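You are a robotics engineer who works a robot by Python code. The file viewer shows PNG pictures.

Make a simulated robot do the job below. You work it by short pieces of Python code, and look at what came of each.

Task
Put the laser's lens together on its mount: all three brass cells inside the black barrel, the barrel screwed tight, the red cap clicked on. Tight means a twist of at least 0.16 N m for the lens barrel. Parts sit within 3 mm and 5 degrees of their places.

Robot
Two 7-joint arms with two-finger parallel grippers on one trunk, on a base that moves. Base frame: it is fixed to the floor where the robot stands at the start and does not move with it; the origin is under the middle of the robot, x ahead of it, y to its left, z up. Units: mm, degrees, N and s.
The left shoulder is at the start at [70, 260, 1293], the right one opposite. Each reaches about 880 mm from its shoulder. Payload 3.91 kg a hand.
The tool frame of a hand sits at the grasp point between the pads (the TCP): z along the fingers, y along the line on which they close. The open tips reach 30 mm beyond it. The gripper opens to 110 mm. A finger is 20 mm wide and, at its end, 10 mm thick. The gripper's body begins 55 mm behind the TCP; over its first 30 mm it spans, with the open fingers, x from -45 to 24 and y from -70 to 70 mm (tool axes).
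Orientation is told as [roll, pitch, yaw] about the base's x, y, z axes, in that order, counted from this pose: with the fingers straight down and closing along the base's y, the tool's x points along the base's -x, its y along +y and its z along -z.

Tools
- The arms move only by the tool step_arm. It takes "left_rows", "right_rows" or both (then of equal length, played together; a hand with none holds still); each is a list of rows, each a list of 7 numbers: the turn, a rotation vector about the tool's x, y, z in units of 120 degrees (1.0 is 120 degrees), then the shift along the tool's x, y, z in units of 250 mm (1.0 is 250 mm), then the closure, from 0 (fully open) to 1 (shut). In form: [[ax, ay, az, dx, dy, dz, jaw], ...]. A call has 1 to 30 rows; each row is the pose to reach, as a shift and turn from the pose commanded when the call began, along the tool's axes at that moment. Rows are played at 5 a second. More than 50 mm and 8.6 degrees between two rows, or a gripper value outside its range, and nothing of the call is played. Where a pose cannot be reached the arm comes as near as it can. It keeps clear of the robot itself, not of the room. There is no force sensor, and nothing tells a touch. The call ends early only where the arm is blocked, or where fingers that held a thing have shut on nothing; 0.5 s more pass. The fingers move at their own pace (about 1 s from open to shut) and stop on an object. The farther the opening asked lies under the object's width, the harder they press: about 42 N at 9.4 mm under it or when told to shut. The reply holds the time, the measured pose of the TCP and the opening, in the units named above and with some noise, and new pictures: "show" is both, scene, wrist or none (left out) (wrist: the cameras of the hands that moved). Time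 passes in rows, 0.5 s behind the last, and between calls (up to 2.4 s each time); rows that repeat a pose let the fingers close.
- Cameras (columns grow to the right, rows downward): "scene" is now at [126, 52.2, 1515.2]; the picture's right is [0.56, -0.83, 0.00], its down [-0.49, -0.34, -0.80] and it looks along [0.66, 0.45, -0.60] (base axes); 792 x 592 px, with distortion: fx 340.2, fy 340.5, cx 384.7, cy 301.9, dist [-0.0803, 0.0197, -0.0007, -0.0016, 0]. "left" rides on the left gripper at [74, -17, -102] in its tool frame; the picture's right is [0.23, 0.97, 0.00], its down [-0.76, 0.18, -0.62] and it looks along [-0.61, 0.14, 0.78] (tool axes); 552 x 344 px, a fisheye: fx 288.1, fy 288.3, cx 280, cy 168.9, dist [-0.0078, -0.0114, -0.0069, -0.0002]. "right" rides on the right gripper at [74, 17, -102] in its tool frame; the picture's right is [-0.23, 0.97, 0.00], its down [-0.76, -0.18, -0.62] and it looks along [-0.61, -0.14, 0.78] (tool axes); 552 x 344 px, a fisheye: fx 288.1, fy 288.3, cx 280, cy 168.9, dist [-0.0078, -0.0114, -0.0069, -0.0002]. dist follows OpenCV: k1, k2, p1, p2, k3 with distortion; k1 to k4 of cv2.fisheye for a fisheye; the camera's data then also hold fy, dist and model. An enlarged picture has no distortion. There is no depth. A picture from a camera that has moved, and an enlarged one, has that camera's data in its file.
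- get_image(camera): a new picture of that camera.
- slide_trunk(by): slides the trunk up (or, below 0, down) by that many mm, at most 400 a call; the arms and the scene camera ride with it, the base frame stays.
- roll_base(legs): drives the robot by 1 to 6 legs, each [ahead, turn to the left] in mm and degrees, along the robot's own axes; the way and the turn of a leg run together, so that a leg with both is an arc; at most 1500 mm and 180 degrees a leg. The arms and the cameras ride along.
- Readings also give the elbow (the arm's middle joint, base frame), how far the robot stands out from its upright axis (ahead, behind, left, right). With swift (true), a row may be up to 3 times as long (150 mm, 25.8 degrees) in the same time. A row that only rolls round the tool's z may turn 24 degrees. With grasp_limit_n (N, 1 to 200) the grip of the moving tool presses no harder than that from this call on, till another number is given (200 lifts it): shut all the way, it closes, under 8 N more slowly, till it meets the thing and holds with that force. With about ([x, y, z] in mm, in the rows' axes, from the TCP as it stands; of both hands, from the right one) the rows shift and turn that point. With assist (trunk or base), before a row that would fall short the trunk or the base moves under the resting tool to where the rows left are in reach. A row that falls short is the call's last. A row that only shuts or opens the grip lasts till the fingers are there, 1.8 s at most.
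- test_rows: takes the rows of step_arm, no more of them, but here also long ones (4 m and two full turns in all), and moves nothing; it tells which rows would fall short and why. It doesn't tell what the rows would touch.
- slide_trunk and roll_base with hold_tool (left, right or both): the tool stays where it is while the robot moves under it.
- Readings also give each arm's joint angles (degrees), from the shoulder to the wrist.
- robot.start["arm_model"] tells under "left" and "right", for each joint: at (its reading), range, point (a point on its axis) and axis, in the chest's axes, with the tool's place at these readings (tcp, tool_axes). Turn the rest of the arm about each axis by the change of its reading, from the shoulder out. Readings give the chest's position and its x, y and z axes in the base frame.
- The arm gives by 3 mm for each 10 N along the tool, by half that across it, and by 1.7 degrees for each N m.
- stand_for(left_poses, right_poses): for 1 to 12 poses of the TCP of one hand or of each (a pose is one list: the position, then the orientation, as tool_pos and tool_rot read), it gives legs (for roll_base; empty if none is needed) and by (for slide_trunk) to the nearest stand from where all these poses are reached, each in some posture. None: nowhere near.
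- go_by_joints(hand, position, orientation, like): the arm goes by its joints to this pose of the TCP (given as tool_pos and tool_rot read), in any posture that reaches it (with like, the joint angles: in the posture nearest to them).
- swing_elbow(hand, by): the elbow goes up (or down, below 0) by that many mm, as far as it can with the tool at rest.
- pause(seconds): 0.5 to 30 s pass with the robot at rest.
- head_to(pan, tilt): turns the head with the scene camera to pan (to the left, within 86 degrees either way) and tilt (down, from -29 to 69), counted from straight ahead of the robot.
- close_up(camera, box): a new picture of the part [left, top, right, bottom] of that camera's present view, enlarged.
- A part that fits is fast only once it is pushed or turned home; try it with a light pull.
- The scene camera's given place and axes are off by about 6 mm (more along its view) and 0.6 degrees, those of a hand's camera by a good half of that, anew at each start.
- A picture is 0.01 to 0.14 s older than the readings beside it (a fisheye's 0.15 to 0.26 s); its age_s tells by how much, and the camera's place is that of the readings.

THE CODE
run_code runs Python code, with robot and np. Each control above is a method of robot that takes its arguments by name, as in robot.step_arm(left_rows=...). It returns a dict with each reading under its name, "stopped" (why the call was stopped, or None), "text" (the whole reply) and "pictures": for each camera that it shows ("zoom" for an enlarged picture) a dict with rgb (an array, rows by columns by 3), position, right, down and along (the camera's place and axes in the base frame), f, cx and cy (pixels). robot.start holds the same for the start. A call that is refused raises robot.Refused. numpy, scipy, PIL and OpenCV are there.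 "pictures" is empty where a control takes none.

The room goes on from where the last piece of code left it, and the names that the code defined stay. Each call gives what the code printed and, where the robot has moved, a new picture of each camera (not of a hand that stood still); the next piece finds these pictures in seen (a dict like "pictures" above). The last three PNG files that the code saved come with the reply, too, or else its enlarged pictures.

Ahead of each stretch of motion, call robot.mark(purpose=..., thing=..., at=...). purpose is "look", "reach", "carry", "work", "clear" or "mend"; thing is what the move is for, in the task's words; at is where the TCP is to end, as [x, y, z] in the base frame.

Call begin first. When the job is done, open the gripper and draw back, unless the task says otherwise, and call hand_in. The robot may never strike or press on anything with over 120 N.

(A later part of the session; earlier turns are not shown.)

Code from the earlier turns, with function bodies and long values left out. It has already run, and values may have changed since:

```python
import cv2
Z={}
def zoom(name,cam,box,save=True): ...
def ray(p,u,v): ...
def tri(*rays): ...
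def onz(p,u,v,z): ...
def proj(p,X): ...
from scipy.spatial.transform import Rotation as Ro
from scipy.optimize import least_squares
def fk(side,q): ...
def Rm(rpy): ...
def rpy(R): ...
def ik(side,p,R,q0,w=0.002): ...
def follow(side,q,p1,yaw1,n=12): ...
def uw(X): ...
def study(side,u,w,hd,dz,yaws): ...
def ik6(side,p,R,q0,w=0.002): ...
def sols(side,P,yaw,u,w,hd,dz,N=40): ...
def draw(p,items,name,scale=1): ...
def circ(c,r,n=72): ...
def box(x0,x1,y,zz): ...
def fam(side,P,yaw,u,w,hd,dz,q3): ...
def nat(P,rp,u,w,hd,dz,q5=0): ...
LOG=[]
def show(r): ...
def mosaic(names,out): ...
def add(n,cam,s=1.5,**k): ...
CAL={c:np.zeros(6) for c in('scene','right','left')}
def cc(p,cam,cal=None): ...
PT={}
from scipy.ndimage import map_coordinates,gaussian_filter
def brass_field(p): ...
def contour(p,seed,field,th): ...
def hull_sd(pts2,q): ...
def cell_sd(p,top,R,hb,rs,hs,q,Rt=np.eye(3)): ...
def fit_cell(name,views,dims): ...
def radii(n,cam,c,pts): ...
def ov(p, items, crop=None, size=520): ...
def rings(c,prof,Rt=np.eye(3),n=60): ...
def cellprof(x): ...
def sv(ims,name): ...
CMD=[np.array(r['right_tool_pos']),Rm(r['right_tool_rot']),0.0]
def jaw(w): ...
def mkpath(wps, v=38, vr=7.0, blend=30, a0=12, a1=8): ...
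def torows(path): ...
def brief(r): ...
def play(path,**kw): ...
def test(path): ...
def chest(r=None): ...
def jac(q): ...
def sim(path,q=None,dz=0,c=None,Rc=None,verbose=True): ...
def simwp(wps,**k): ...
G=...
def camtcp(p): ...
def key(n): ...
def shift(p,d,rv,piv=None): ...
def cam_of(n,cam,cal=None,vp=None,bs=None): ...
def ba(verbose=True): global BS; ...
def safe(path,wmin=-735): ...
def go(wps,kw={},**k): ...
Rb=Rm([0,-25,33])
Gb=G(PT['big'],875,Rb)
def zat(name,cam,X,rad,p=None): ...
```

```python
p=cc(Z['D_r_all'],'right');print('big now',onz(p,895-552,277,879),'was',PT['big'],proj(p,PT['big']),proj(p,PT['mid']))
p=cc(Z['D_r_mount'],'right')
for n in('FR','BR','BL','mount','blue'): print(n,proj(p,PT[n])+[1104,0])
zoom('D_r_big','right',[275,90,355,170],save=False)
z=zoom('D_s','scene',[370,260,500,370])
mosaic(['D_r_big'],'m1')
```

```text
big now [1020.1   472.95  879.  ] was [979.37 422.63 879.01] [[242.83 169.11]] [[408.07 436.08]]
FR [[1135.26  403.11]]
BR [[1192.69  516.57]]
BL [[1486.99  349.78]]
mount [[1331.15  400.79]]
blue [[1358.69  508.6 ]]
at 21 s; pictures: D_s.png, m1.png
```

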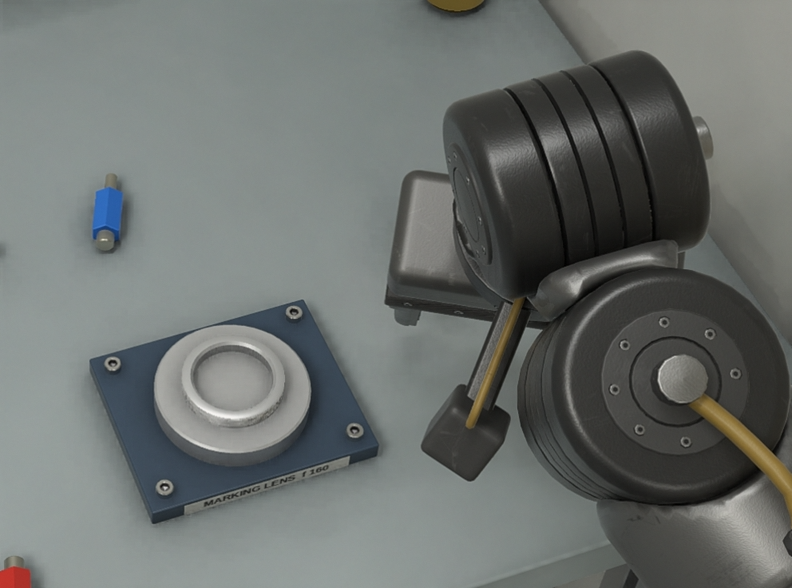

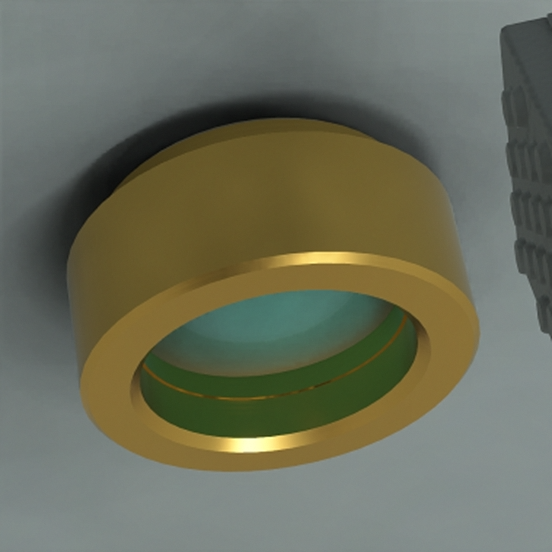

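```python
add('D_r_mount','right',FR=(1136-1104,403),BR=(1193-1104,517),BL=(1490-1104,351),blue=(1360-1104,510))
add('D_s','scene',FL=(165,487),FR=(355,430),BL=(112,364),BR=(294,313),mount=(233,378),blue=(105,240),cBL=(89,360),cBR=(303,300))
ba(False);print(CAL,{k:PT[k] for k in('mount','big','mid','small')})
def edge_pts(p,X,Xn,srch,sig=1.0,chan=None):
    # X: 3D curve points; search the strongest colour edge along the image normal
    q=proj(p,X);t=proj(p,Xn)-q;t/=np.linalg.norm(t,axis=1)[:,None];n=np.c_[t[:,1],-t[:,0]]
    if '_g' not in p: p['_g']=gaussian_filter(p['rgb'].astype(float),(sig,sig,0))
    s=np.arange(-srch,srch+.01,.25)
    acc=0
    for o in(-2,-1,0,1,2):
        P=q[:,None]+s[None,:,None]*n[:,None]+o*t[:,None]
        acc=acc+np.stack([map_coordinates(p['_g'][...,k],[P[...,1],P[...,0]],order=1,mode='nearest') for k in range(3)],-1)/5
    from scipy.ndimage import gaussian_filter1d
    g=np.linalg.norm(gaussian_filter1d(acc,2,axis=1,order=1,mode='nearest'),axis=2)*4
    i=g.argmax(1);h,w=p['rgb'].shape[:2]
    e=q+s[i][:,None]*n
    ok=(i>1)&(i<len(s)-2)&(g.max(1)>2.0)&(e[:,0]>3)&(e[:,0]<w-4)&(e[:,1]>3)&(e[:,1]<h-4)
    return e,n,ok
def ringpts(c,r,z,ang,Rt): return np.array(c)+np.c_[r*np.cos(ang),r*np.sin(ang),z+0*ang]@Rt.T
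def fitrings(views,model,x0,prior,searches=(8,5,3,2.5),verbose=True):
    # model(x)-> list of (centre,Rt,r,z,[(a0,a1)...]) ; angles counted from the direction to the camera
    x=np.array(x0,float);x0=x.copy()
    for sr in searches:
        D=[]
        for vi,p in enumerate(views):
            for k,(c,Rt,r,z,arcs) in enumerate(model(x)):
                d=p['position']-c;az=np.arctan2(d[1],d[0])
                ang=az+np.radians(np.concatenate([np.arange(a,b+.1,4) for a,b in arcs]))
                e,n,ok=edge_pts(p,ringpts(c,r,z,ang,Rt),ringpts(c,r,z,ang+.01,Rt),sr)
                if 'mask' in p:
                    ee=np.clip(e.round().astype(int),0,np.array(p['mask'].shape[::-1])-1);ok&=~p['mask'][ee[:,1],ee[:,0]]
                if ok.any(): D.append((p,k,ang[ok],e[ok],n[ok]))
        def f(x,split=False):
            m=model(x);res=[((proj(p,ringpts(m[k][0],m[k][2],m[k][3],ang,m[k][1]))-e)*n).sum(1) for p,k,ang,e,n in D]
            return res if split else np.concatenate(res+[(x-x0)/np.array(prior)])
        s=least_squares(f,x,loss='soft_l1',f_scale=.7,x_scale=np.minimum(prior,1));x=s.x
    if verbose: print('fit',x,'res',[(d[1],len(r_),round(float(np.median(np.abs(r_))),2)) for d,r_ in zip(D,f(x,True))])
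    return x
def mrings(p,m):
    cols=[(255,0,0),(0,255,0),(0,80,255),(255,0,255),(0,255,255),(255,255,0),(255,128,0),(255,255,255)];out=[]
    for k,(c,Rt,r,z,arcs) in enumerate(m):
        d=p['position']-c;az=np.arctan2(d[1],d[0])
        out.append((ringpts(c,r,z,az+np.radians(np.concatenate([np.arange(a,b+.1,6) for a,b in arcs])),Rt),cols[k%8]))
    return out
I3=np.eye(3)
def cellm(c,R,hb,ri,ci,rs,hs,Rt=I3):
    return [(c,Rt,R,-0.9,[(-100,100)]),(c,Rt,R-.9,0,[(-60,60)]),(c,Rt,R,-.9,[(110,250)]),(c,Rt,R,-hb,[(-80,80)]),(c,Rt,ri,-ci,[(100,260)]),(c,Rt,ri+ci,0,[(-35,35)]),(c,Rt,rs,-hb-hs,[(-35,35)])]
p=cam_of('D_r_big','right');c0=onz(p,279,367,880)
mod=lambda x:cellm(x[:3],*x[3:])
x0=np.r_[c0,22,16,15,1.5,17.5,4.5]
x=fitrings([p],mod,x0,[5,5,.01,1,1,1,.5,1,1])
sv([ov(p,mrings(p,mod(x0))),ov(p,mrings(p,mod(x)))],'m1')
```

```text
{'scene': array([ 0.44, -0.11,  0.28,  2.19, -0.52, -4.75]), 'right': array([-0.05, -0.18,  0.02,  2.75,  0.83,  1.01]), 'left': array([-0.12, -0.23, -0.01, -1.49, -0.43,  1.97])} {'mount': array([875.2 , 495.95, 887.79]), 'big': array([979.08, 422.61, 879.7 ]), 'mid': array([1178.07,  601.81,  879.69]), 'small': array([641.48, 528.95, 881.67])}
fit [1021.43  473.32  880.     22.3    17.16   15.54    1.37   17.42    5.03] res [(0, 49, 0.27), (1, 22, 0.77), (2, 36, 1.37), (3, 25, 1.7), (4, 41, 0.02), (5, 18, 0.23), (6, 18, 0.01)]
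at 21 s; pictures: m1.png
```

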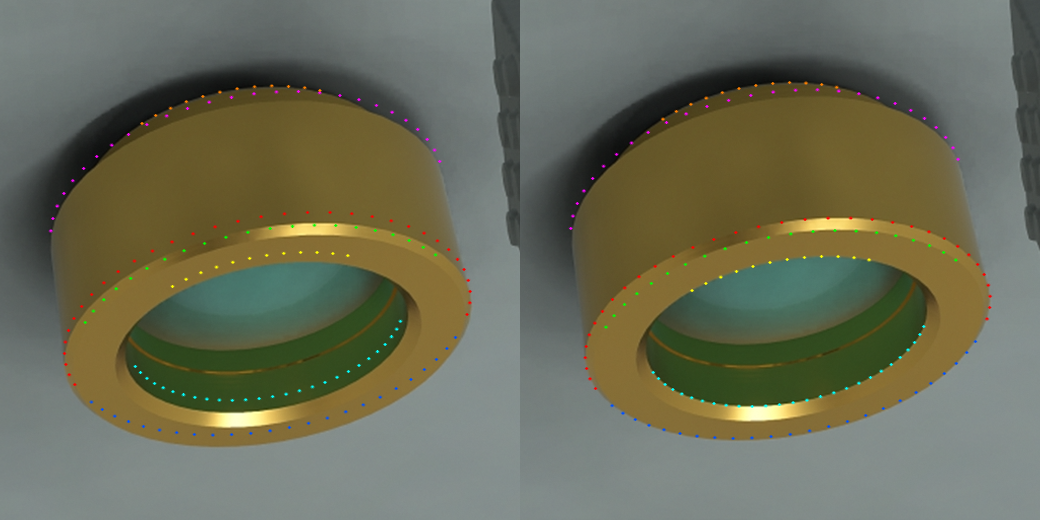

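```python
def cellm(c,R,hb,ri,ci,rs,hs,ch=0.9,Rt=I3):
    return [(c,Rt,R,-ch,[(-115,115)]),(c,Rt,R-ch,0,[(-50,50),(155,205)]),(c,Rt,R,-hb,[(-76,76)]),(c,Rt,ri,-ci,[(70,290)]),(c,Rt,ri+ci,0,[(-24,24)]),(c,Rt,rs,-hb-hs,[(-30,30)])]
mod=lambda x:cellm(x[:3],*x[3:])
x=fitrings([p],mod,np.r_[x[:3],22.2,15.2,15.5,1.4,17.4,7,.9],[5,5,.01,1,1,1,.5,1,1,.3],searches=(4,3,2.5))
xbig=x.copy()
im1=ov(p,mrings(p,mod(x)))
V=[cam_of(n,c) for n,c in [('C_r_big','right'),('A_r_big','right')]]
x2=fitrings(V[:1],mod,np.r_[PT['big'][:2],880,x[3:]],[5,5,.01,1,1,1,.5,1,1,.3],searches=(6,4,3,2.5))
im2=ov(V[0],mrings(V[0],mod(x2)))
def mountm(c,Ro_,ri,ci,Rf,hf,hp,dr):
    return [(c,I3,Ro_,0,[(-80,80)]),(c,I3,ri,-ci,[(90,270)]),(c,I3,Rf,-hf-1,[(-110,110)]),(c,I3,Rf,-hp,[(-75,75)]),(c,I3,ri,-dr,[(120,240)]),(c,I3,ri+ci,0,[(60,130),(230,300)])]
mm=lambda x:mountm(x[:3],*x[3:])
V=[cam_of(n,c) for n,c in [('C_r_mount','right'),('D_r_mount','right'),('D_s','scene'),('mount','scene')]]
xM=fitrings(V,mm,np.r_[PT['mount'],23.7,18.2,1.5,36,7,19,6],[3]*10,searches=(5,4,3,2.5))
sv([im1,im2],'m1');sv([ov(v,mrings(v,mm(xM))) for v in V[:3]],'m2')
print(np.mean([PT[k] for k in('FL','FR','BL','BR')],0))
```

```text
fit [1021.27  473.2   880.     22.21   16.23   15.5     1.23   17.11    6.08    0.84] res [(0, 56, 0.23), (1, 32, 0.22), (2, 39, 0.11), (3, 56, 0.1), (4, 13, 0.05), (5, 16, 0.01)]
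fit [978.53 422.74 880.    22.1   15.35  15.38   0.49  17.1    5.94   0.01] res [(0, 58, 0.05), (1, 39, 0.21), (2, 39, 0.03), (3, 56, 0.01), (4, 13, 1.5), (5, 16, 0.0)]
fit [875.13 495.95 888.28  23.22  18.2    0.08  35.98   7.06  18.96   5.51] res [(0, 41, 0.78), (1, 46, 0.27), (2, 56, 0.04), (3, 38, 0.29), (4, 31, 0.02), (5, 36, 0.47), (0, 41, 0.23), (1, 46, 0.26), (2, 56, 0.04), (3, 38, 0.24), (4, 31, 0.01), (5, 36, 0.47), (0, 41, 0.27), (1, 46, 0.26), (2, 56, 0.25), (3, 38, 0.27), (4, 31, 0.26), (5, 36, 0.29), (0, 41, 0.51), (1, 46, 0.22), (2, 56, 0.22), (3, 38, 0.04), (4, 31, 0.25), (5, 36, 0.44)]
[874.89 495.67 873.21]
at 21 s; pictures: m1.png, m2.png
```

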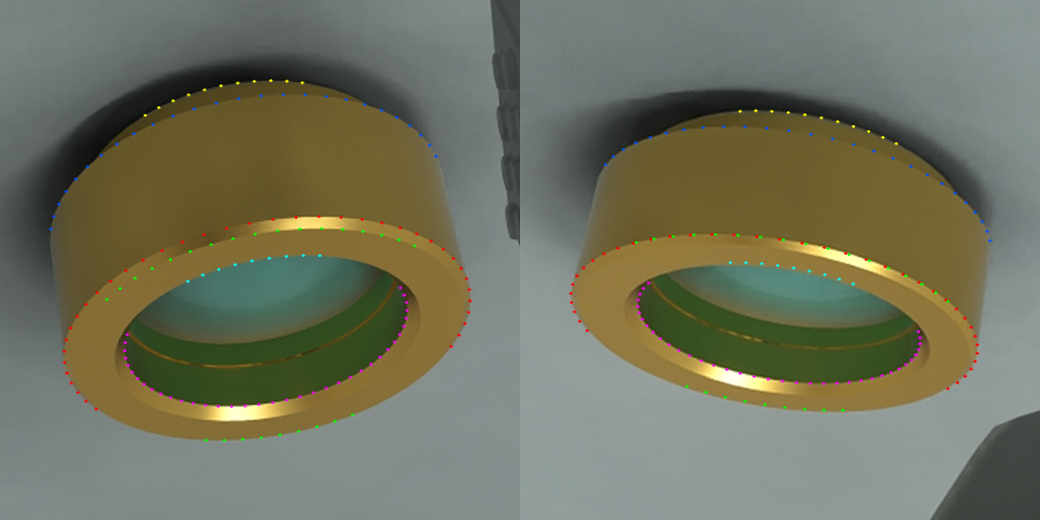

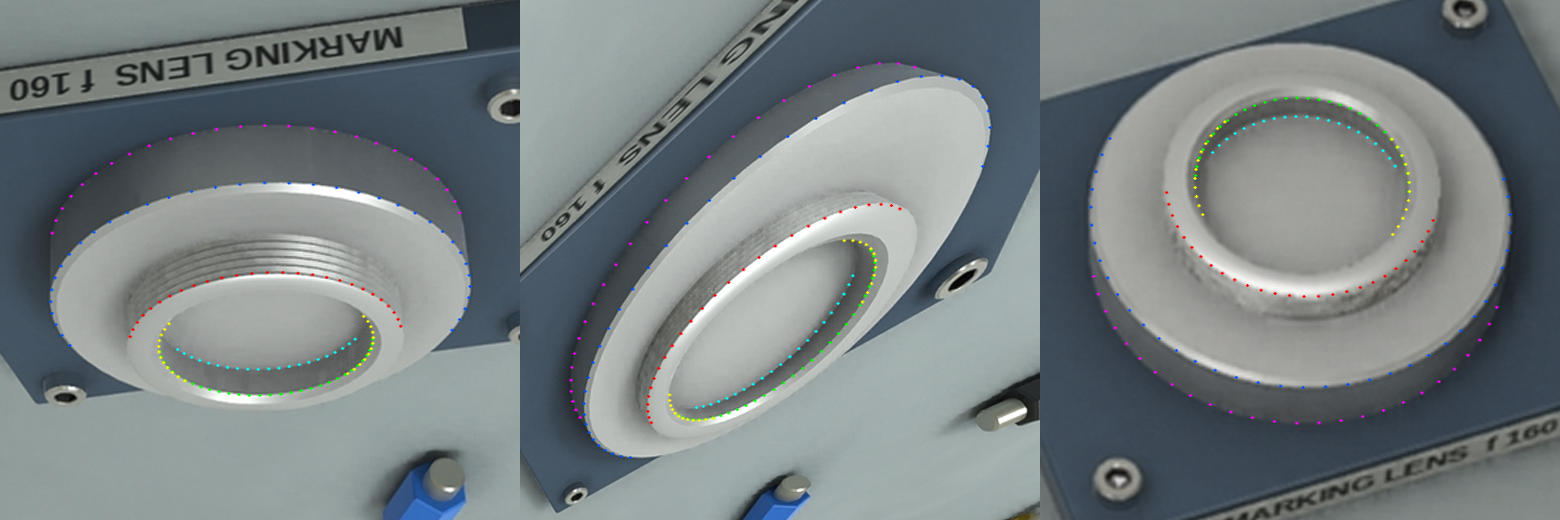

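```python
DB=[22.0,16.07,15.35,1.22,16.95,6.02,.85]
def loc_cell(n,c0,D,zs=5,searches=(14,8,4,2.5),Rt=I3,cam='right',mask=True):
    p=cc(Z[n],cam)
    x=fitrings([p],lambda x:cellm(x[:3],*D,Rt=Rt),c0,[5,5,zs],searches=searches)
    return x,ov(p,mrings(p,cellm(x,*D,Rt=Rt)))
cb,im=loc_cell('D_r_big',xbig[:3],DB)
def rebase(n):
    tp,tr=camtcp(Z[n]);print('rebase',tp-CMD[0]);CMD[0]=tp
rebase('D_r_big')
Gb=G(cb,cb[2]-4.8,Rb);print(Gb)
robot.mark(purpose='reach',thing='large brass cell',at=[float(a) for a in Gb])
r=go([(Gb+[-3,-2,27],Rb,jaw(70)),(Gb,Rb,jaw(66))],blend=14,v=30)
def intool(n,X):
    tp,tr=camtcp(Z[n]);return Rm(tr).T@(X-tp)
zat('E_r_big','right',cb-[0,0,8],28)
print(camtcp(Z['E_r_big']))
cb2,im=loc_cell('E_r_big',cb,DB);print(intool('E_r_big',cb2-[0,0,4.8]))
sv([im],'m1')
```

```text
fit [1019.8   472.31  881.22] res [(0, 56, 0.25), (1, 32, 0.24), (2, 39, 0.04), (3, 56, 0.02), (4, 13, 0.03), (5, 16, 0.04)]
rebase [-1.34  0.31  1.67]
[1010.94  466.55  899.07]
sim end [  15.    13.8   -2.7   92.7   17.3  -87.1   20.1  491.4 -677.1 1004.9    0. ] | min q6 -96.0 min elbow w -706.0 min q4 93.0 max err 0.1
6 rows; every row is in reach
t 22.8 stopped None pos [1012.5, 467.6, 897.2] rot [-0.3, -24.7, 33.2] w 66.5
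  err [ 1.56  1.05 -1.87] cmd [1010.94  466.55  899.07] [  0. -25.  33.] q [15.4, 13.8, -2.7, 92.0, 17.0, -87.1, 20.1] elbow [ 491. -675.] 1006.8 chest [427.5, 90.2, 1352.1]
   {"right joints allow a turn about the tool's z of": [230.0, -320.0]}
(array([1012.35,  467.8 ,  896.37]), array([ -0.3 , -24.77,  33.2 ]))
fit [1023.24  475.2   878.49] res [(0, 5, 1.74), (1, 8, 1.86), (2, 1, 0.63), (3, 22, 1.15)]
[-2.45  0.38 26.11]
at 23 s; pictures: scene, right, m1.png
```

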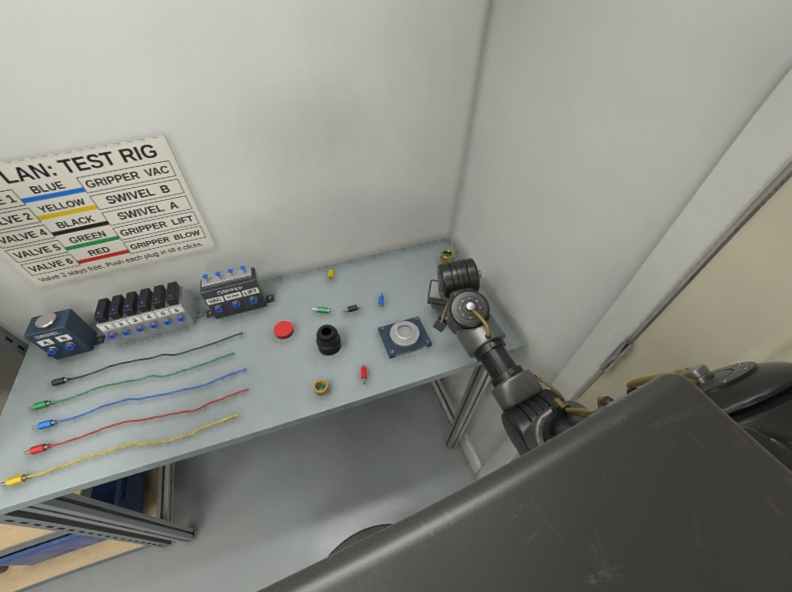

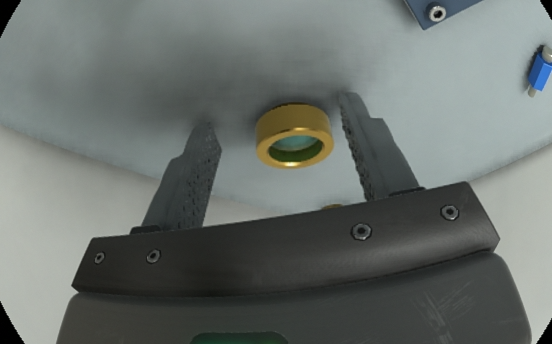

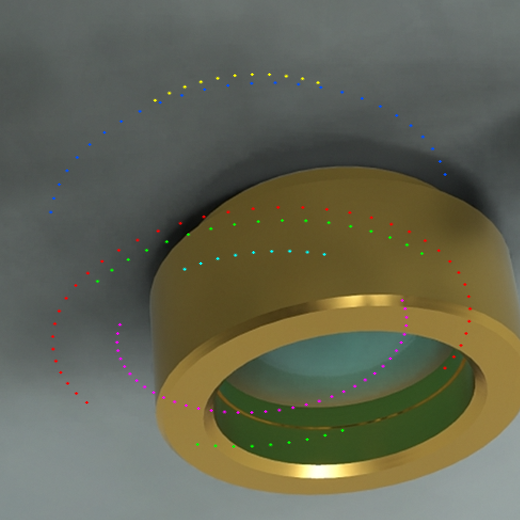

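```python
def find_cell(n,D,z=881.2,seed=None):
    p=cc(Z[n],'right');h,w=p['rgb'].shape[:2]
    c=contour(p,seed or (w/2,h/2),brass_field(p),0.3);m=c.mean(0)
    c0=onz(p,m[0],m[1],z-9)+[0,0,9]
    s=least_squares(lambda x:cell_sd(p,np.r_[x,z],D[0],D[1],D[4],D[5],c[::4]),c0[:2],loss='cauchy')
    return loc_cell(n,np.r_[s.x,z],D,searches=(8,5,3,2.5))
zoom('E_r_big','right',[245,88,343,186],save=False)
c1,im1=find_cell('E_r_big',DB)
r=robot.pause(seconds=1.0);LOG.append(r);brief(r)
zoom('F_r_big','right',[245,88,355,198],save=False);print(camtcp(Z['F_r_big']))
c2,im2=find_cell('F_r_big',DB)
sv([im1,im2],'m1')
```

```text
fit [1033.86  489.64  878.15] res [(0, 37, 0.68), (1, 35, 0.63), (2, 21, 0.74), (3, 50, 0.59), (4, 13, 0.98), (5, 15, 0.81)]
t 23.8 stopped None pos [1012.4, 467.4, 897.6] rot [-0.3, -24.8, 33.2] w 66.5
  err [ 1.46  0.85 -1.47] cmd [1010.94  466.55  899.07] [  0. -25.  33.] q [15.3, 13.9, -2.7, 92.2, 17.1, -87.1, 20.1] elbow [ 491. -675.] 1006.8 chest [427.5, 90.1, 1352.1]
(array([1012.4 ,  467.56,  896.69]), array([ -0.29, -24.83,  33.2 ]))
fit [1034.79  489.06  880.66] res [(0, 56, 0.49), (1, 38, 0.25), (2, 29, 0.02), (3, 56, 0.25), (4, 13, 0.24), (5, 16, 0.26)]
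at 24 s; pictures: scene, m1.png
```

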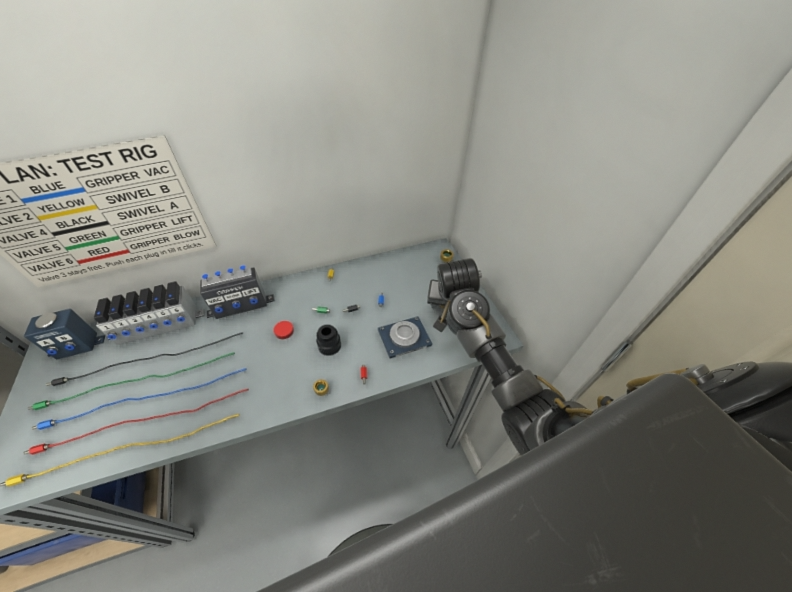

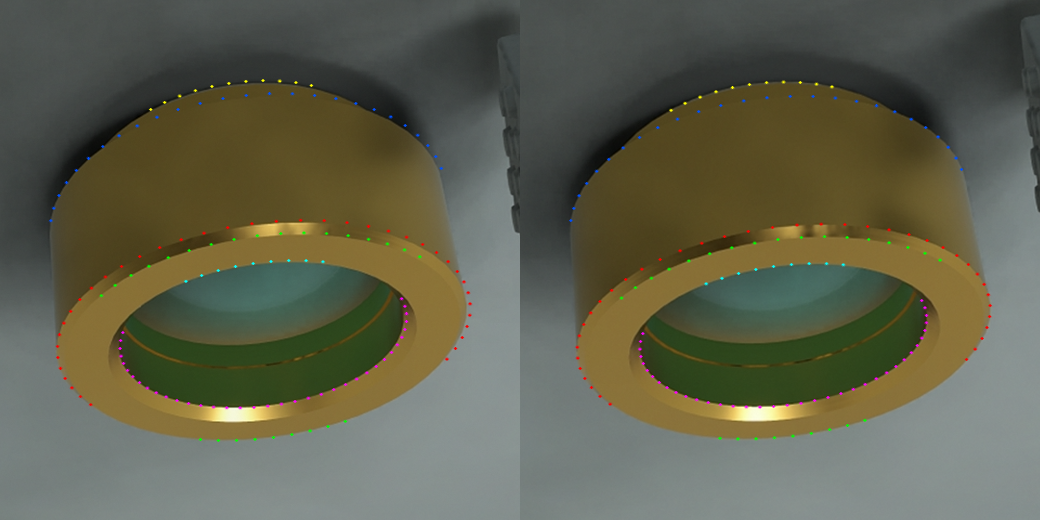

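```python
zoom('F2_r_big','right',[245,88,355,198],save=False)
cb,im2=find_cell('F2_r_big',DB)
assert np.linalg.norm(cb-c2)<1
CMD[0]=CMD[0]+[1.4,0.5,-2.1]
Gb=G(cb,cb[2]-4.8,Rb);print(Gb)
robot.mark(purpose='reach',thing='large brass cell',at=[float(a) for a in Gb])
path=mkpath([(Gb,Rb,jaw(62))],v=20)+[(Gb,Rb,1.0)]
assert safe(path)
r=play(path,grasp_limit_n=20)
```

```text
fit [1034.79  489.05  880.66] res [(0, 57, 0.47), (1, 38, 0.25), (2, 29, 0.22), (3, 56, 0.26), (4, 13, 0.23), (5, 16, 0.26)]
[1025.93  483.3   898.52]
sim end [  18.3   13.1   -1.3   87.7   16.   -85.2   19.1  510.9 -671.5 1011.7    0. ] | min q6 -86.0 min elbow w -675.0 min q4 88.0 max err 0.0
4 rows; every row is in reach
t 26.4 stopped None pos [1026.4, 482.8, 898.2] rot [-0.3, -24.9, 33.2] w 43.3
  err [ 0.47 -0.5  -0.32] cmd [1025.93  483.3   898.52] [  0. -25.  33.] q [18.4, 13.3, -1.6, 87.5, 16.0, -85.3, 19.2] elbow [ 511. -672.] 1012.6 chest [427.6, 90.0, 1352.1]
   {"right joints allow a turn about the tool's z of": [230.0, -320.0]}
at 26 s; pictures: scene, right, 077_zoom.png
```

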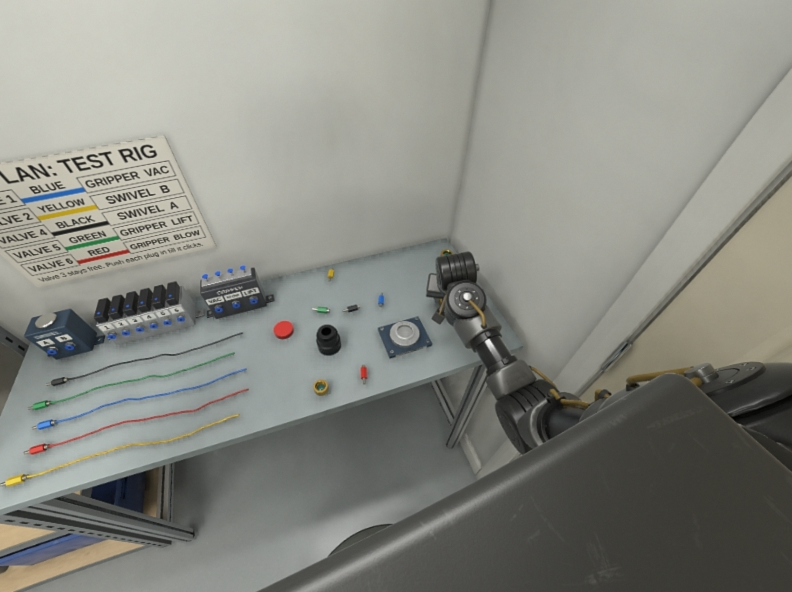

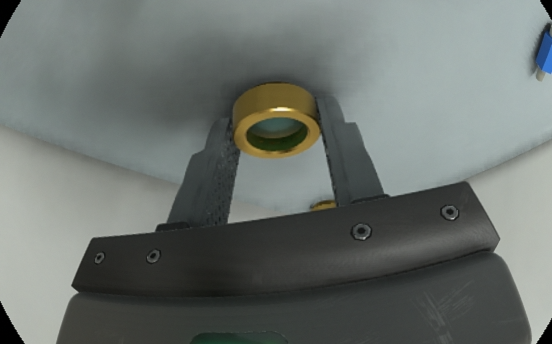

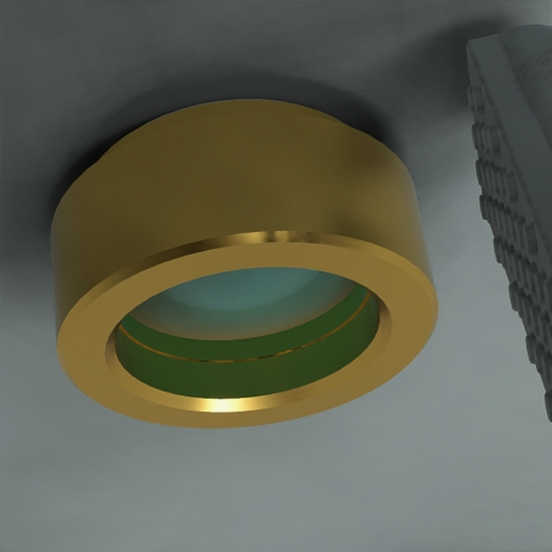

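```python
zoom('G_r_big','right',[222,66,332,176],save=False)
ch,im=find_cell('G_r_big',DB);print(camtcp(Z['G_r_big']))
off=intool('G_r_big',ch);print('top centre in tool',off)
M=np.array([875.1,495.9,889.5])
tgt=M+[0,0,22+9]-Rb@off
robot.mark(purpose='carry',thing='large brass cell',at=[float(a) for a in tgt-[0,0,15]])
r=go([(CMD[0]+[0,0,52],Rb,1),(tgt+[0,0,14],Rb,1),(tgt,Rb,1)],blend=[25,7])
```

```text
fit [1033.59  488.86  883.08] res [(0, 57, 0.3), (1, 39, 0.27), (2, 28, 0.24), (3, 56, 0.24), (4, 13, 0.23), (5, 16, 0.21)]
(array([1025.77,  483.61,  899.2 ]), array([ -0.38, -24.98,  33.37]))
top centre in tool [-1.73  0.21 18.59]
sim end [  19.6   19.9  -33.4  105.5   19.3 -102.2   48.2  513.8 -699.  1020.1    0. ] | min q6 -104.0 min elbow w -701.0 min q4 89.0 max err 0.1
10 rows; every row is in reach
t 28.6 stopped None pos [865.4, 492.5, 937.3] rot [-0.4, -24.9, 33.2] w 43.4
  err [-1.91  1.91  0.68] cmd [867.31 490.59 936.62] [  0. -25.  33.] q [19.9, 19.8, -33.5, 105.4, 19.0, -102.7, 48.4] elbow [ 513. -698.] 1021.7 chest [427.8, 90.2, 1352.1]
   {"right joints allow a turn about the tool's z of": [150.0, -50.0]}
at 29 s; pictures: scene, right, 081_zoom.png
```

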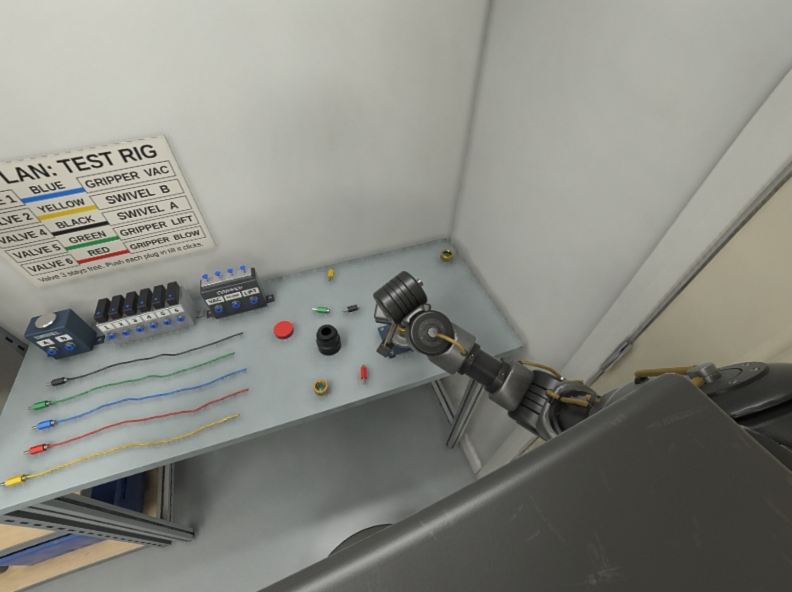

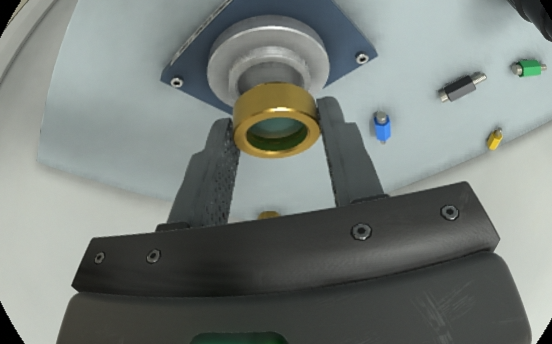

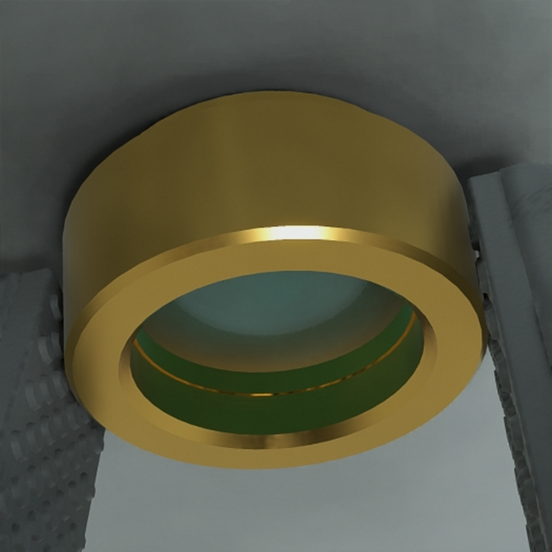

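```python
zoom('H_cell','right',[222,66,332,176],save=False)
zoom('H_mount','right',[195,5,340,150],save=False)
zoom('H_all','right',[155,0,400,170],save=False)
print(camtcp(Z['H_cell']))
def fit_cell5(n,c0,D):
    p=cc(Z[n],'right');RT=lambda x:Ro.from_rotvec([x[3],x[4],0],degrees=True).as_matrix()
    m=lambda x:cellm(x[:3],*D,Rt=RT(x))
    x=fitrings([p],m,np.r_[c0,0,0],[5,5,5,3,3],searches=(10,6,3,2.5));return x,ov(p,mrings(p,m(x)))
tp,tr=camtcp(Z['H_cell'])
xc,im1=fit_cell5('H_cell',tp+Rm(tr)@off,DB)
def flangem(c): return [(c,I3,36,-9.3,[(-118,118)]),(c,I3,36,-20.2,[(-70,70)])]
def loc_mount(n,c0,searches=(14,8,4,2.5)):
    p=cc(Z[n],'right');x=fitrings([p],flangem,c0,[5,5,5],searches=searches)
    return x,ov(p,mrings(p,flangem(x)+[(x,I3,19.5,0,[(-100,100)]),(x,I3,23.5,-1.2,[(-100,100)])]))
xm_,im2=loc_mount('H_mount',M)
print('cell - mount',xc[:3]-xm_)
p=cc(Z['H_all'],'right')
for n in('FR','BL','blue'): print(n,proj(p,PT[n]+xm_-M))
sv([im1,im2,cv2.resize(Z['H_all']['rgb'],(520,520))],'m1');mosaic(['H_all','H_mount'],'m2')
```

```text
(array([865.06, 491.44, 936.75]), array([ -0.35, -24.91,  33.28]))
fit [872.97 496.7  920.57   0.2    0.09] res [(0, 58, 0.23), (1, 38, 0.27), (2, 36, 0.22), (3, 56, 0.01), (4, 13, 0.02), (5, 16, 0.28)]
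fit [876.29 496.63 884.77] res [(0, 59, 0.79), (1, 13, 1.98)]
cell - mount [-3.32  0.07 35.8 ]
FR [[ 80.44 300.88]]
BL [[442.87 252.67]]
blue [[476.43 367.56]]
at 29 s; pictures: m1.png, m2.png
```

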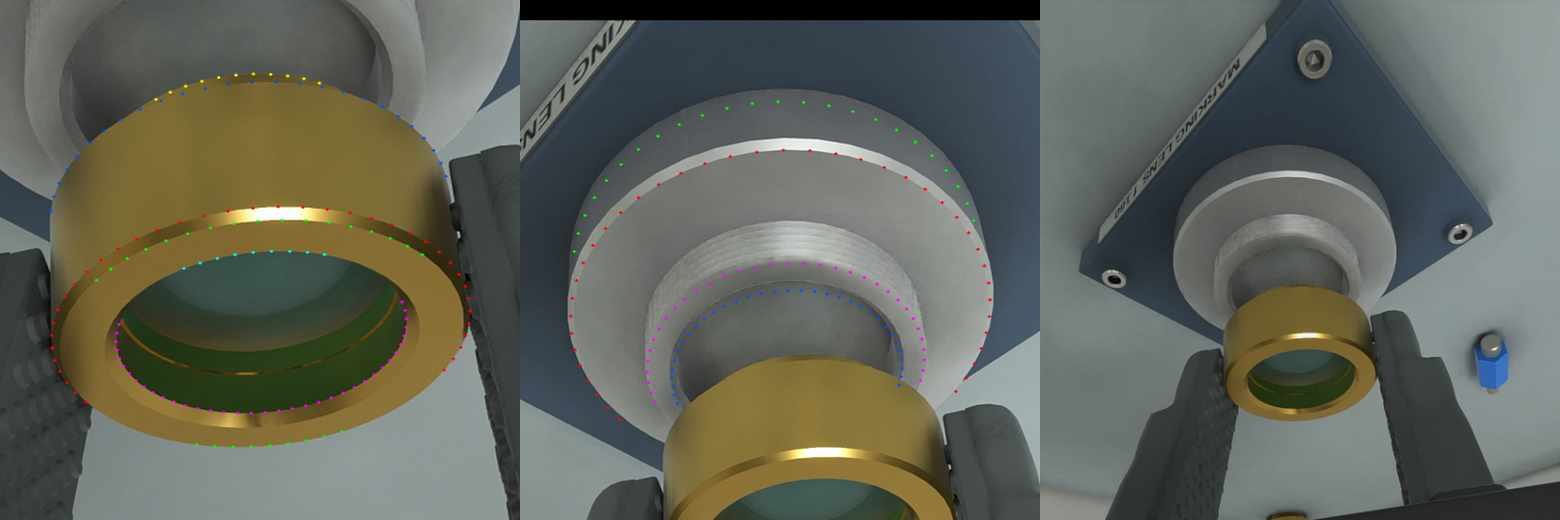

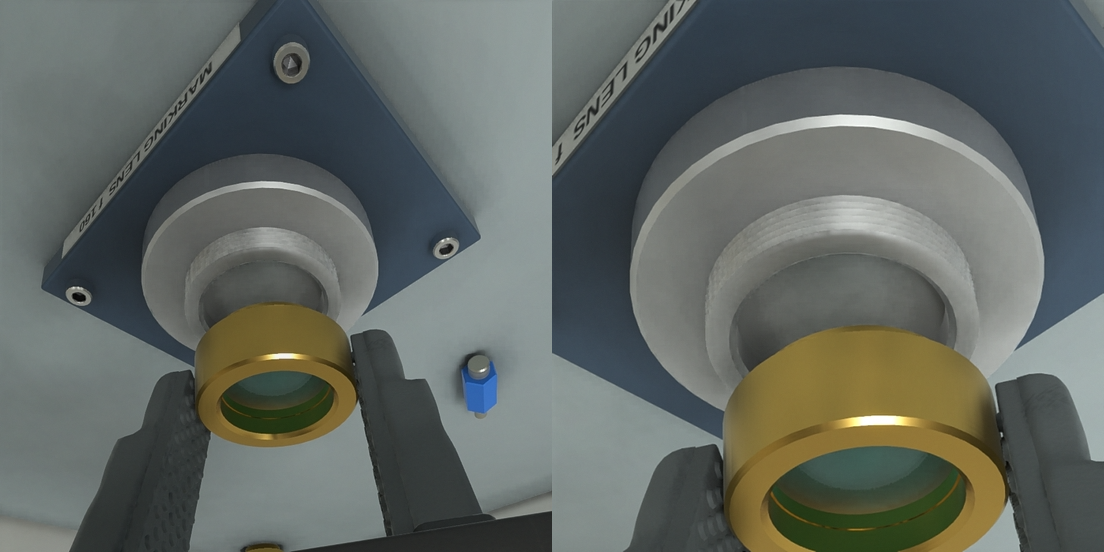

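```python
def by_pts(n,**k):
    p=cc(Z[n],'right');s=least_squares(lambda d:np.concatenate([proj(p,PT[a]+d)[0]-uv for a,uv in k.items()]),np.zeros(3));print('shift',s.x,s.fun);return s.x
d=by_pts('H_all',FL=(291.5,63),FR=(78.5,296.5),BL=(446,248),blue=(479,365))
xm_,im2=loc_mount('H_mount',M+d,searches=(6,4,2.5))
print('cell - mount',xc[:3]-xm_)
p=cc(Z['H_mount'],'right')
m=lambda x:[(np.r_[xm_[:2],x[0]],I3,x[1],0,[(-100,100)])]
x=fitrings([p],m,[xm_[2],19.5],[3,3]);
sv([im2,ov(p,mrings(p,m(x)))],'m1')
```

```text
shift [-1.03  0.09 -4.25] [ 0.21 -0.04 -0.04  0.21 -0.16 -0.28 -0.15  0.19]
fit [874.1  495.85 885.46] res [(0, 60, 0.25), (1, 36, 0.25)]
cell - mount [-1.13  0.85 35.1 ]
fit [885.47  19.56] res [(0, 51, 0.25)]
at 29 s; pictures: m1.png
```

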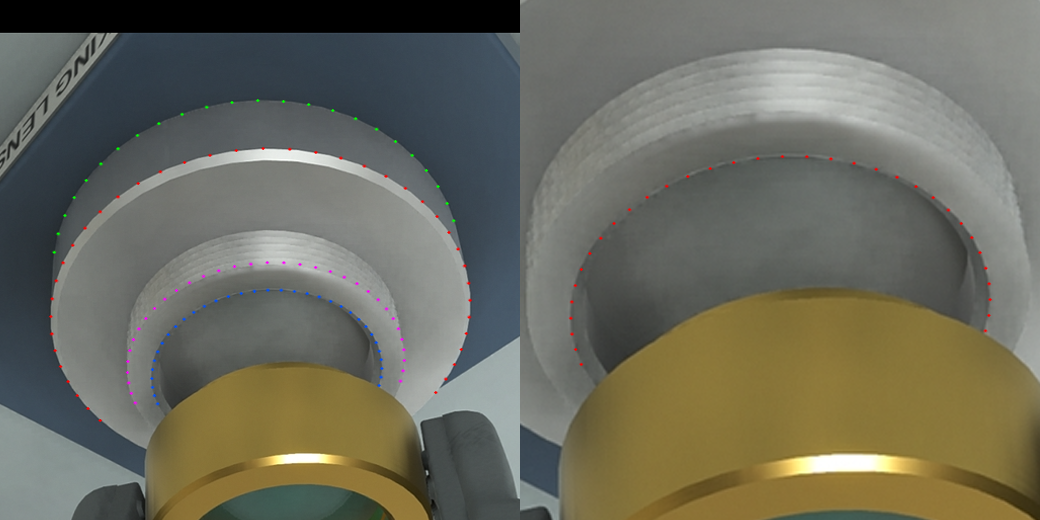

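```python
r=go([(CMD[0]+[1.1,-0.85,-11],Rb,1)],v=8,a0=8,a1=6)
```

```text
sim end [  18.8   19.7  -33.3  104.3   19.3 -100.4   48.2  509.1 -698.4 1017.6    0. ] | min q6 -102.0 min elbow w -699.0 min q4 104.0 max err 0.0
3 rows; every row is in reach
t 29.5 stopped None pos [867.4, 489.4, 926.1] rot [-0.3, -24.8, 33.3] w 43.4
  err [-1.01 -0.34  0.48] cmd [868.41 489.74 925.62] [  0. -25.  33.] q [18.9, 19.7, -33.3, 104.4, 19.2, -100.8, 48.2] elbow [ 511. -696.] 1017.4 chest [427.5, 90.3, 1352.2]
   {"right joints allow a turn about the tool's z of": [150.0, -270.0]}
at 29 s; pictures: scene, right
```

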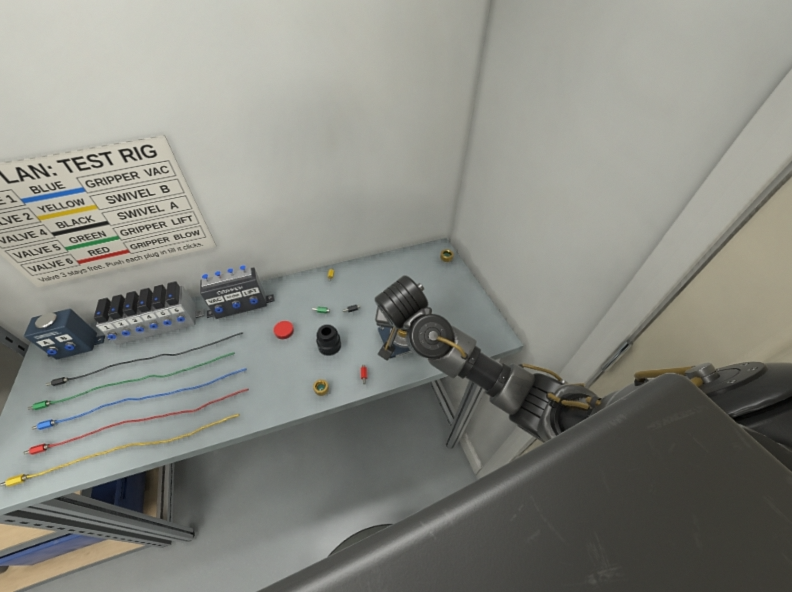

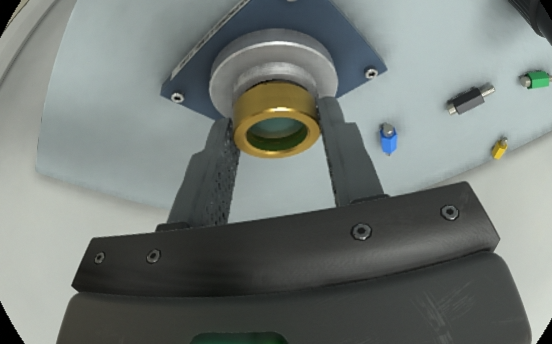

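```python
def screws(n,d0,names=('FL','FR','BL','BR')):
    # bright screw heads on the dark blue plate -> outer top rim fit is not needed, hex socket centroid
    p=cc(Z[n],'right');out={}
    a=p['rgb'].astype(float);h,w=a.shape[:2]
    return p
def coarse(n,model,c0,rng=5,step=1.0):
    # grid search of a ring model on the gradient picture
    p=cc(Z[n],'right');g=gaussian_filter(p['rgb'].astype(float),(1.2,1.2,0))
    gm=np.sqrt((np.gradient(g,axis=0)**2+np.gradient(g,axis=1)**2).sum(2));gm=gaussian_filter(np.minimum(gm,12),1.0)
    X=np.vstack([a for a,_ in mrings(p,model(np.array(c0)))]);best=(-1,None)
    t=np.arange(-rng,rng+.01,step);D=np.stack(np.meshgrid(t,t,t),-1).reshape(-1,3)
    q=proj(p,(X[None]+D[:,None]).reshape(-1,3));s=map_coordinates(gm,[q[:,1],q[:,0]],order=1).reshape(len(D),-1).mean(1)
    return np.array(c0)+D[s.argmax()]
def measure(tag,D,off,m0,cbox=[222,66,332,176]):
    zoom(tag+'c','right',cbox,save=False)
    zat(tag+'m','right',m0-[0,0,12],42)
    tp,tr=camtcp(Z[tag+'c']);print('tcp',tp,tr)
    xc,im1=fit_cell5(tag+'c',coarse(tag+'c',lambda c:cellm(c,*D),tp+Rm(tr)@off,3,.5),D)
    xm_,im2=loc_mount(tag+'m',coarse(tag+'m',flangem,m0,5,.5),searches=(4,2.5))
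    print('cell - mount',xc[:3]-xm_,'in tool',intool(tag+'c',xc[:3]))
    sv([im1,im2],'m1');return xc,xm_
xc,xm_=measure('I',DB,off,xm_)
```

```text
tcp [867.   490.51 926.  ] [ -0.37 -24.93  33.27]
fit [874.85 495.76 909.87   0.2    0.1 ] res [(0, 58, 0.26), (1, 38, 0.24), (2, 38, 0.23), (3, 56, 0.03), (4, 13, 0.02), (5, 16, 0.21)]
fit [875.46 497.06 887.9 ] res [(0, 57, 0.24), (1, 36, 0.25)]
cell - mount [-0.6  -1.3  21.97] in tool [-1.76  0.19 18.61]
at 29 s; pictures: m1.png
```

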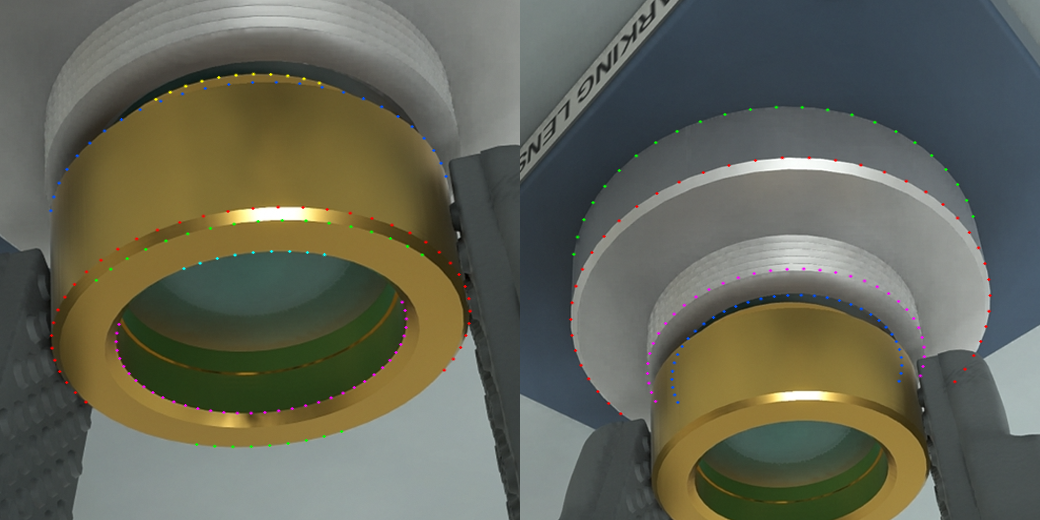

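```python
c=CMD[0].copy()
path=[(c+[.5,1.0,-1.5],Rb,1),(c+[.5,1.0,-4],Rb,1),(c+[.5,1.0,-6.0],Rb,1)]
assert safe(path);r=play(path)
```

```text
sim end [  18.5   19.4  -33.1  103.3   19.3  -99.2   48.   507.4 -696.6 1016.5    0. ] | min q6 -100.0 min elbow w -697.0 min q4 103.0 max err 0.0
3 rows; every row is in reach
t 30.5 stopped None pos [867.1, 491.0, 920.7] rot [-0.5, -25.0, 33.3] w 43.4
  err [-1.81  0.26  1.08] cmd [868.91 490.74 919.62] [  0. -25.  33.] q [18.8, 19.5, -33.5, 103.5, 19.2, -99.9, 48.2] elbow [ 508. -694.] 1019.2 chest [427.5, 90.0, 1352.2]
   {"right joints allow a turn about the tool's z of": [150.0, -270.0]}
at 30 s; pictures: scene, right
```

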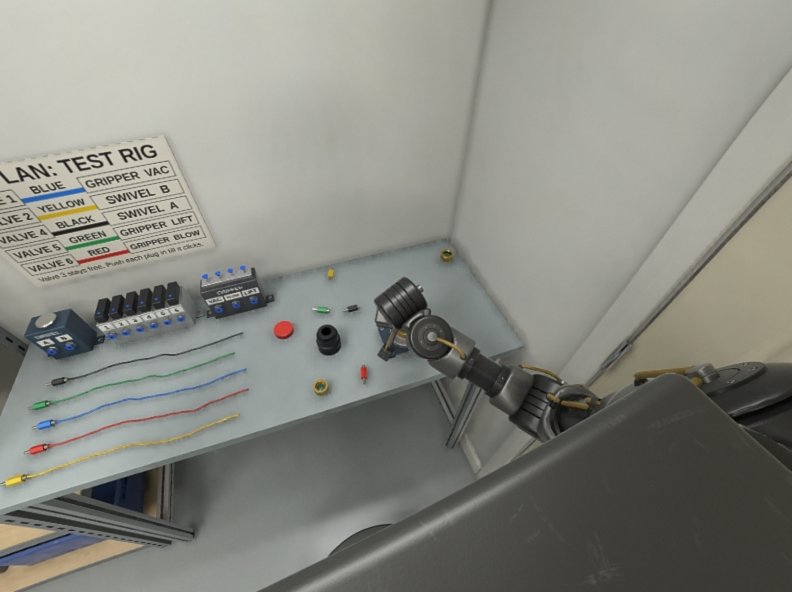

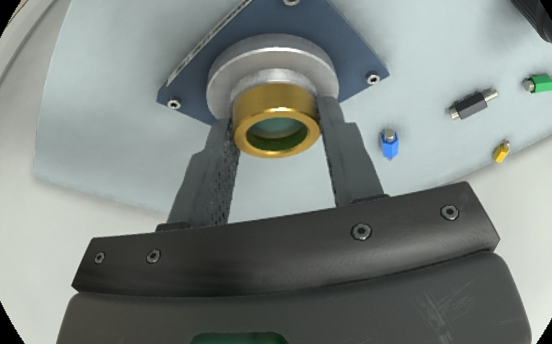

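```python
xc,xm_=measure('J',DB,off,xm_)
zoom('J_s_far','scene',[420,230,480,275])
zoom('J_r_far','right',[20,100,340,240])
```

```text
tcp [867.61 491.4  922.8 ] [ -0.4  -25.08  33.46]
fit [875.58 496.72 906.63   0.26  -0.  ] res [(0, 58, 0.24), (1, 38, 0.26), (2, 39, 0.24), (3, 56, 0.01), (4, 13, 0.0), (5, 15, 1.75)]
fit [875.16 496.54 890.88] res [(0, 53, 0.19), (1, 36, 0.2)]
cell - mount [ 0.42  0.18 15.75] in tool [-1.83  0.17 18.71]
at 30 s; pictures: m1.png, J_s_far.png, J_r_far.png
```

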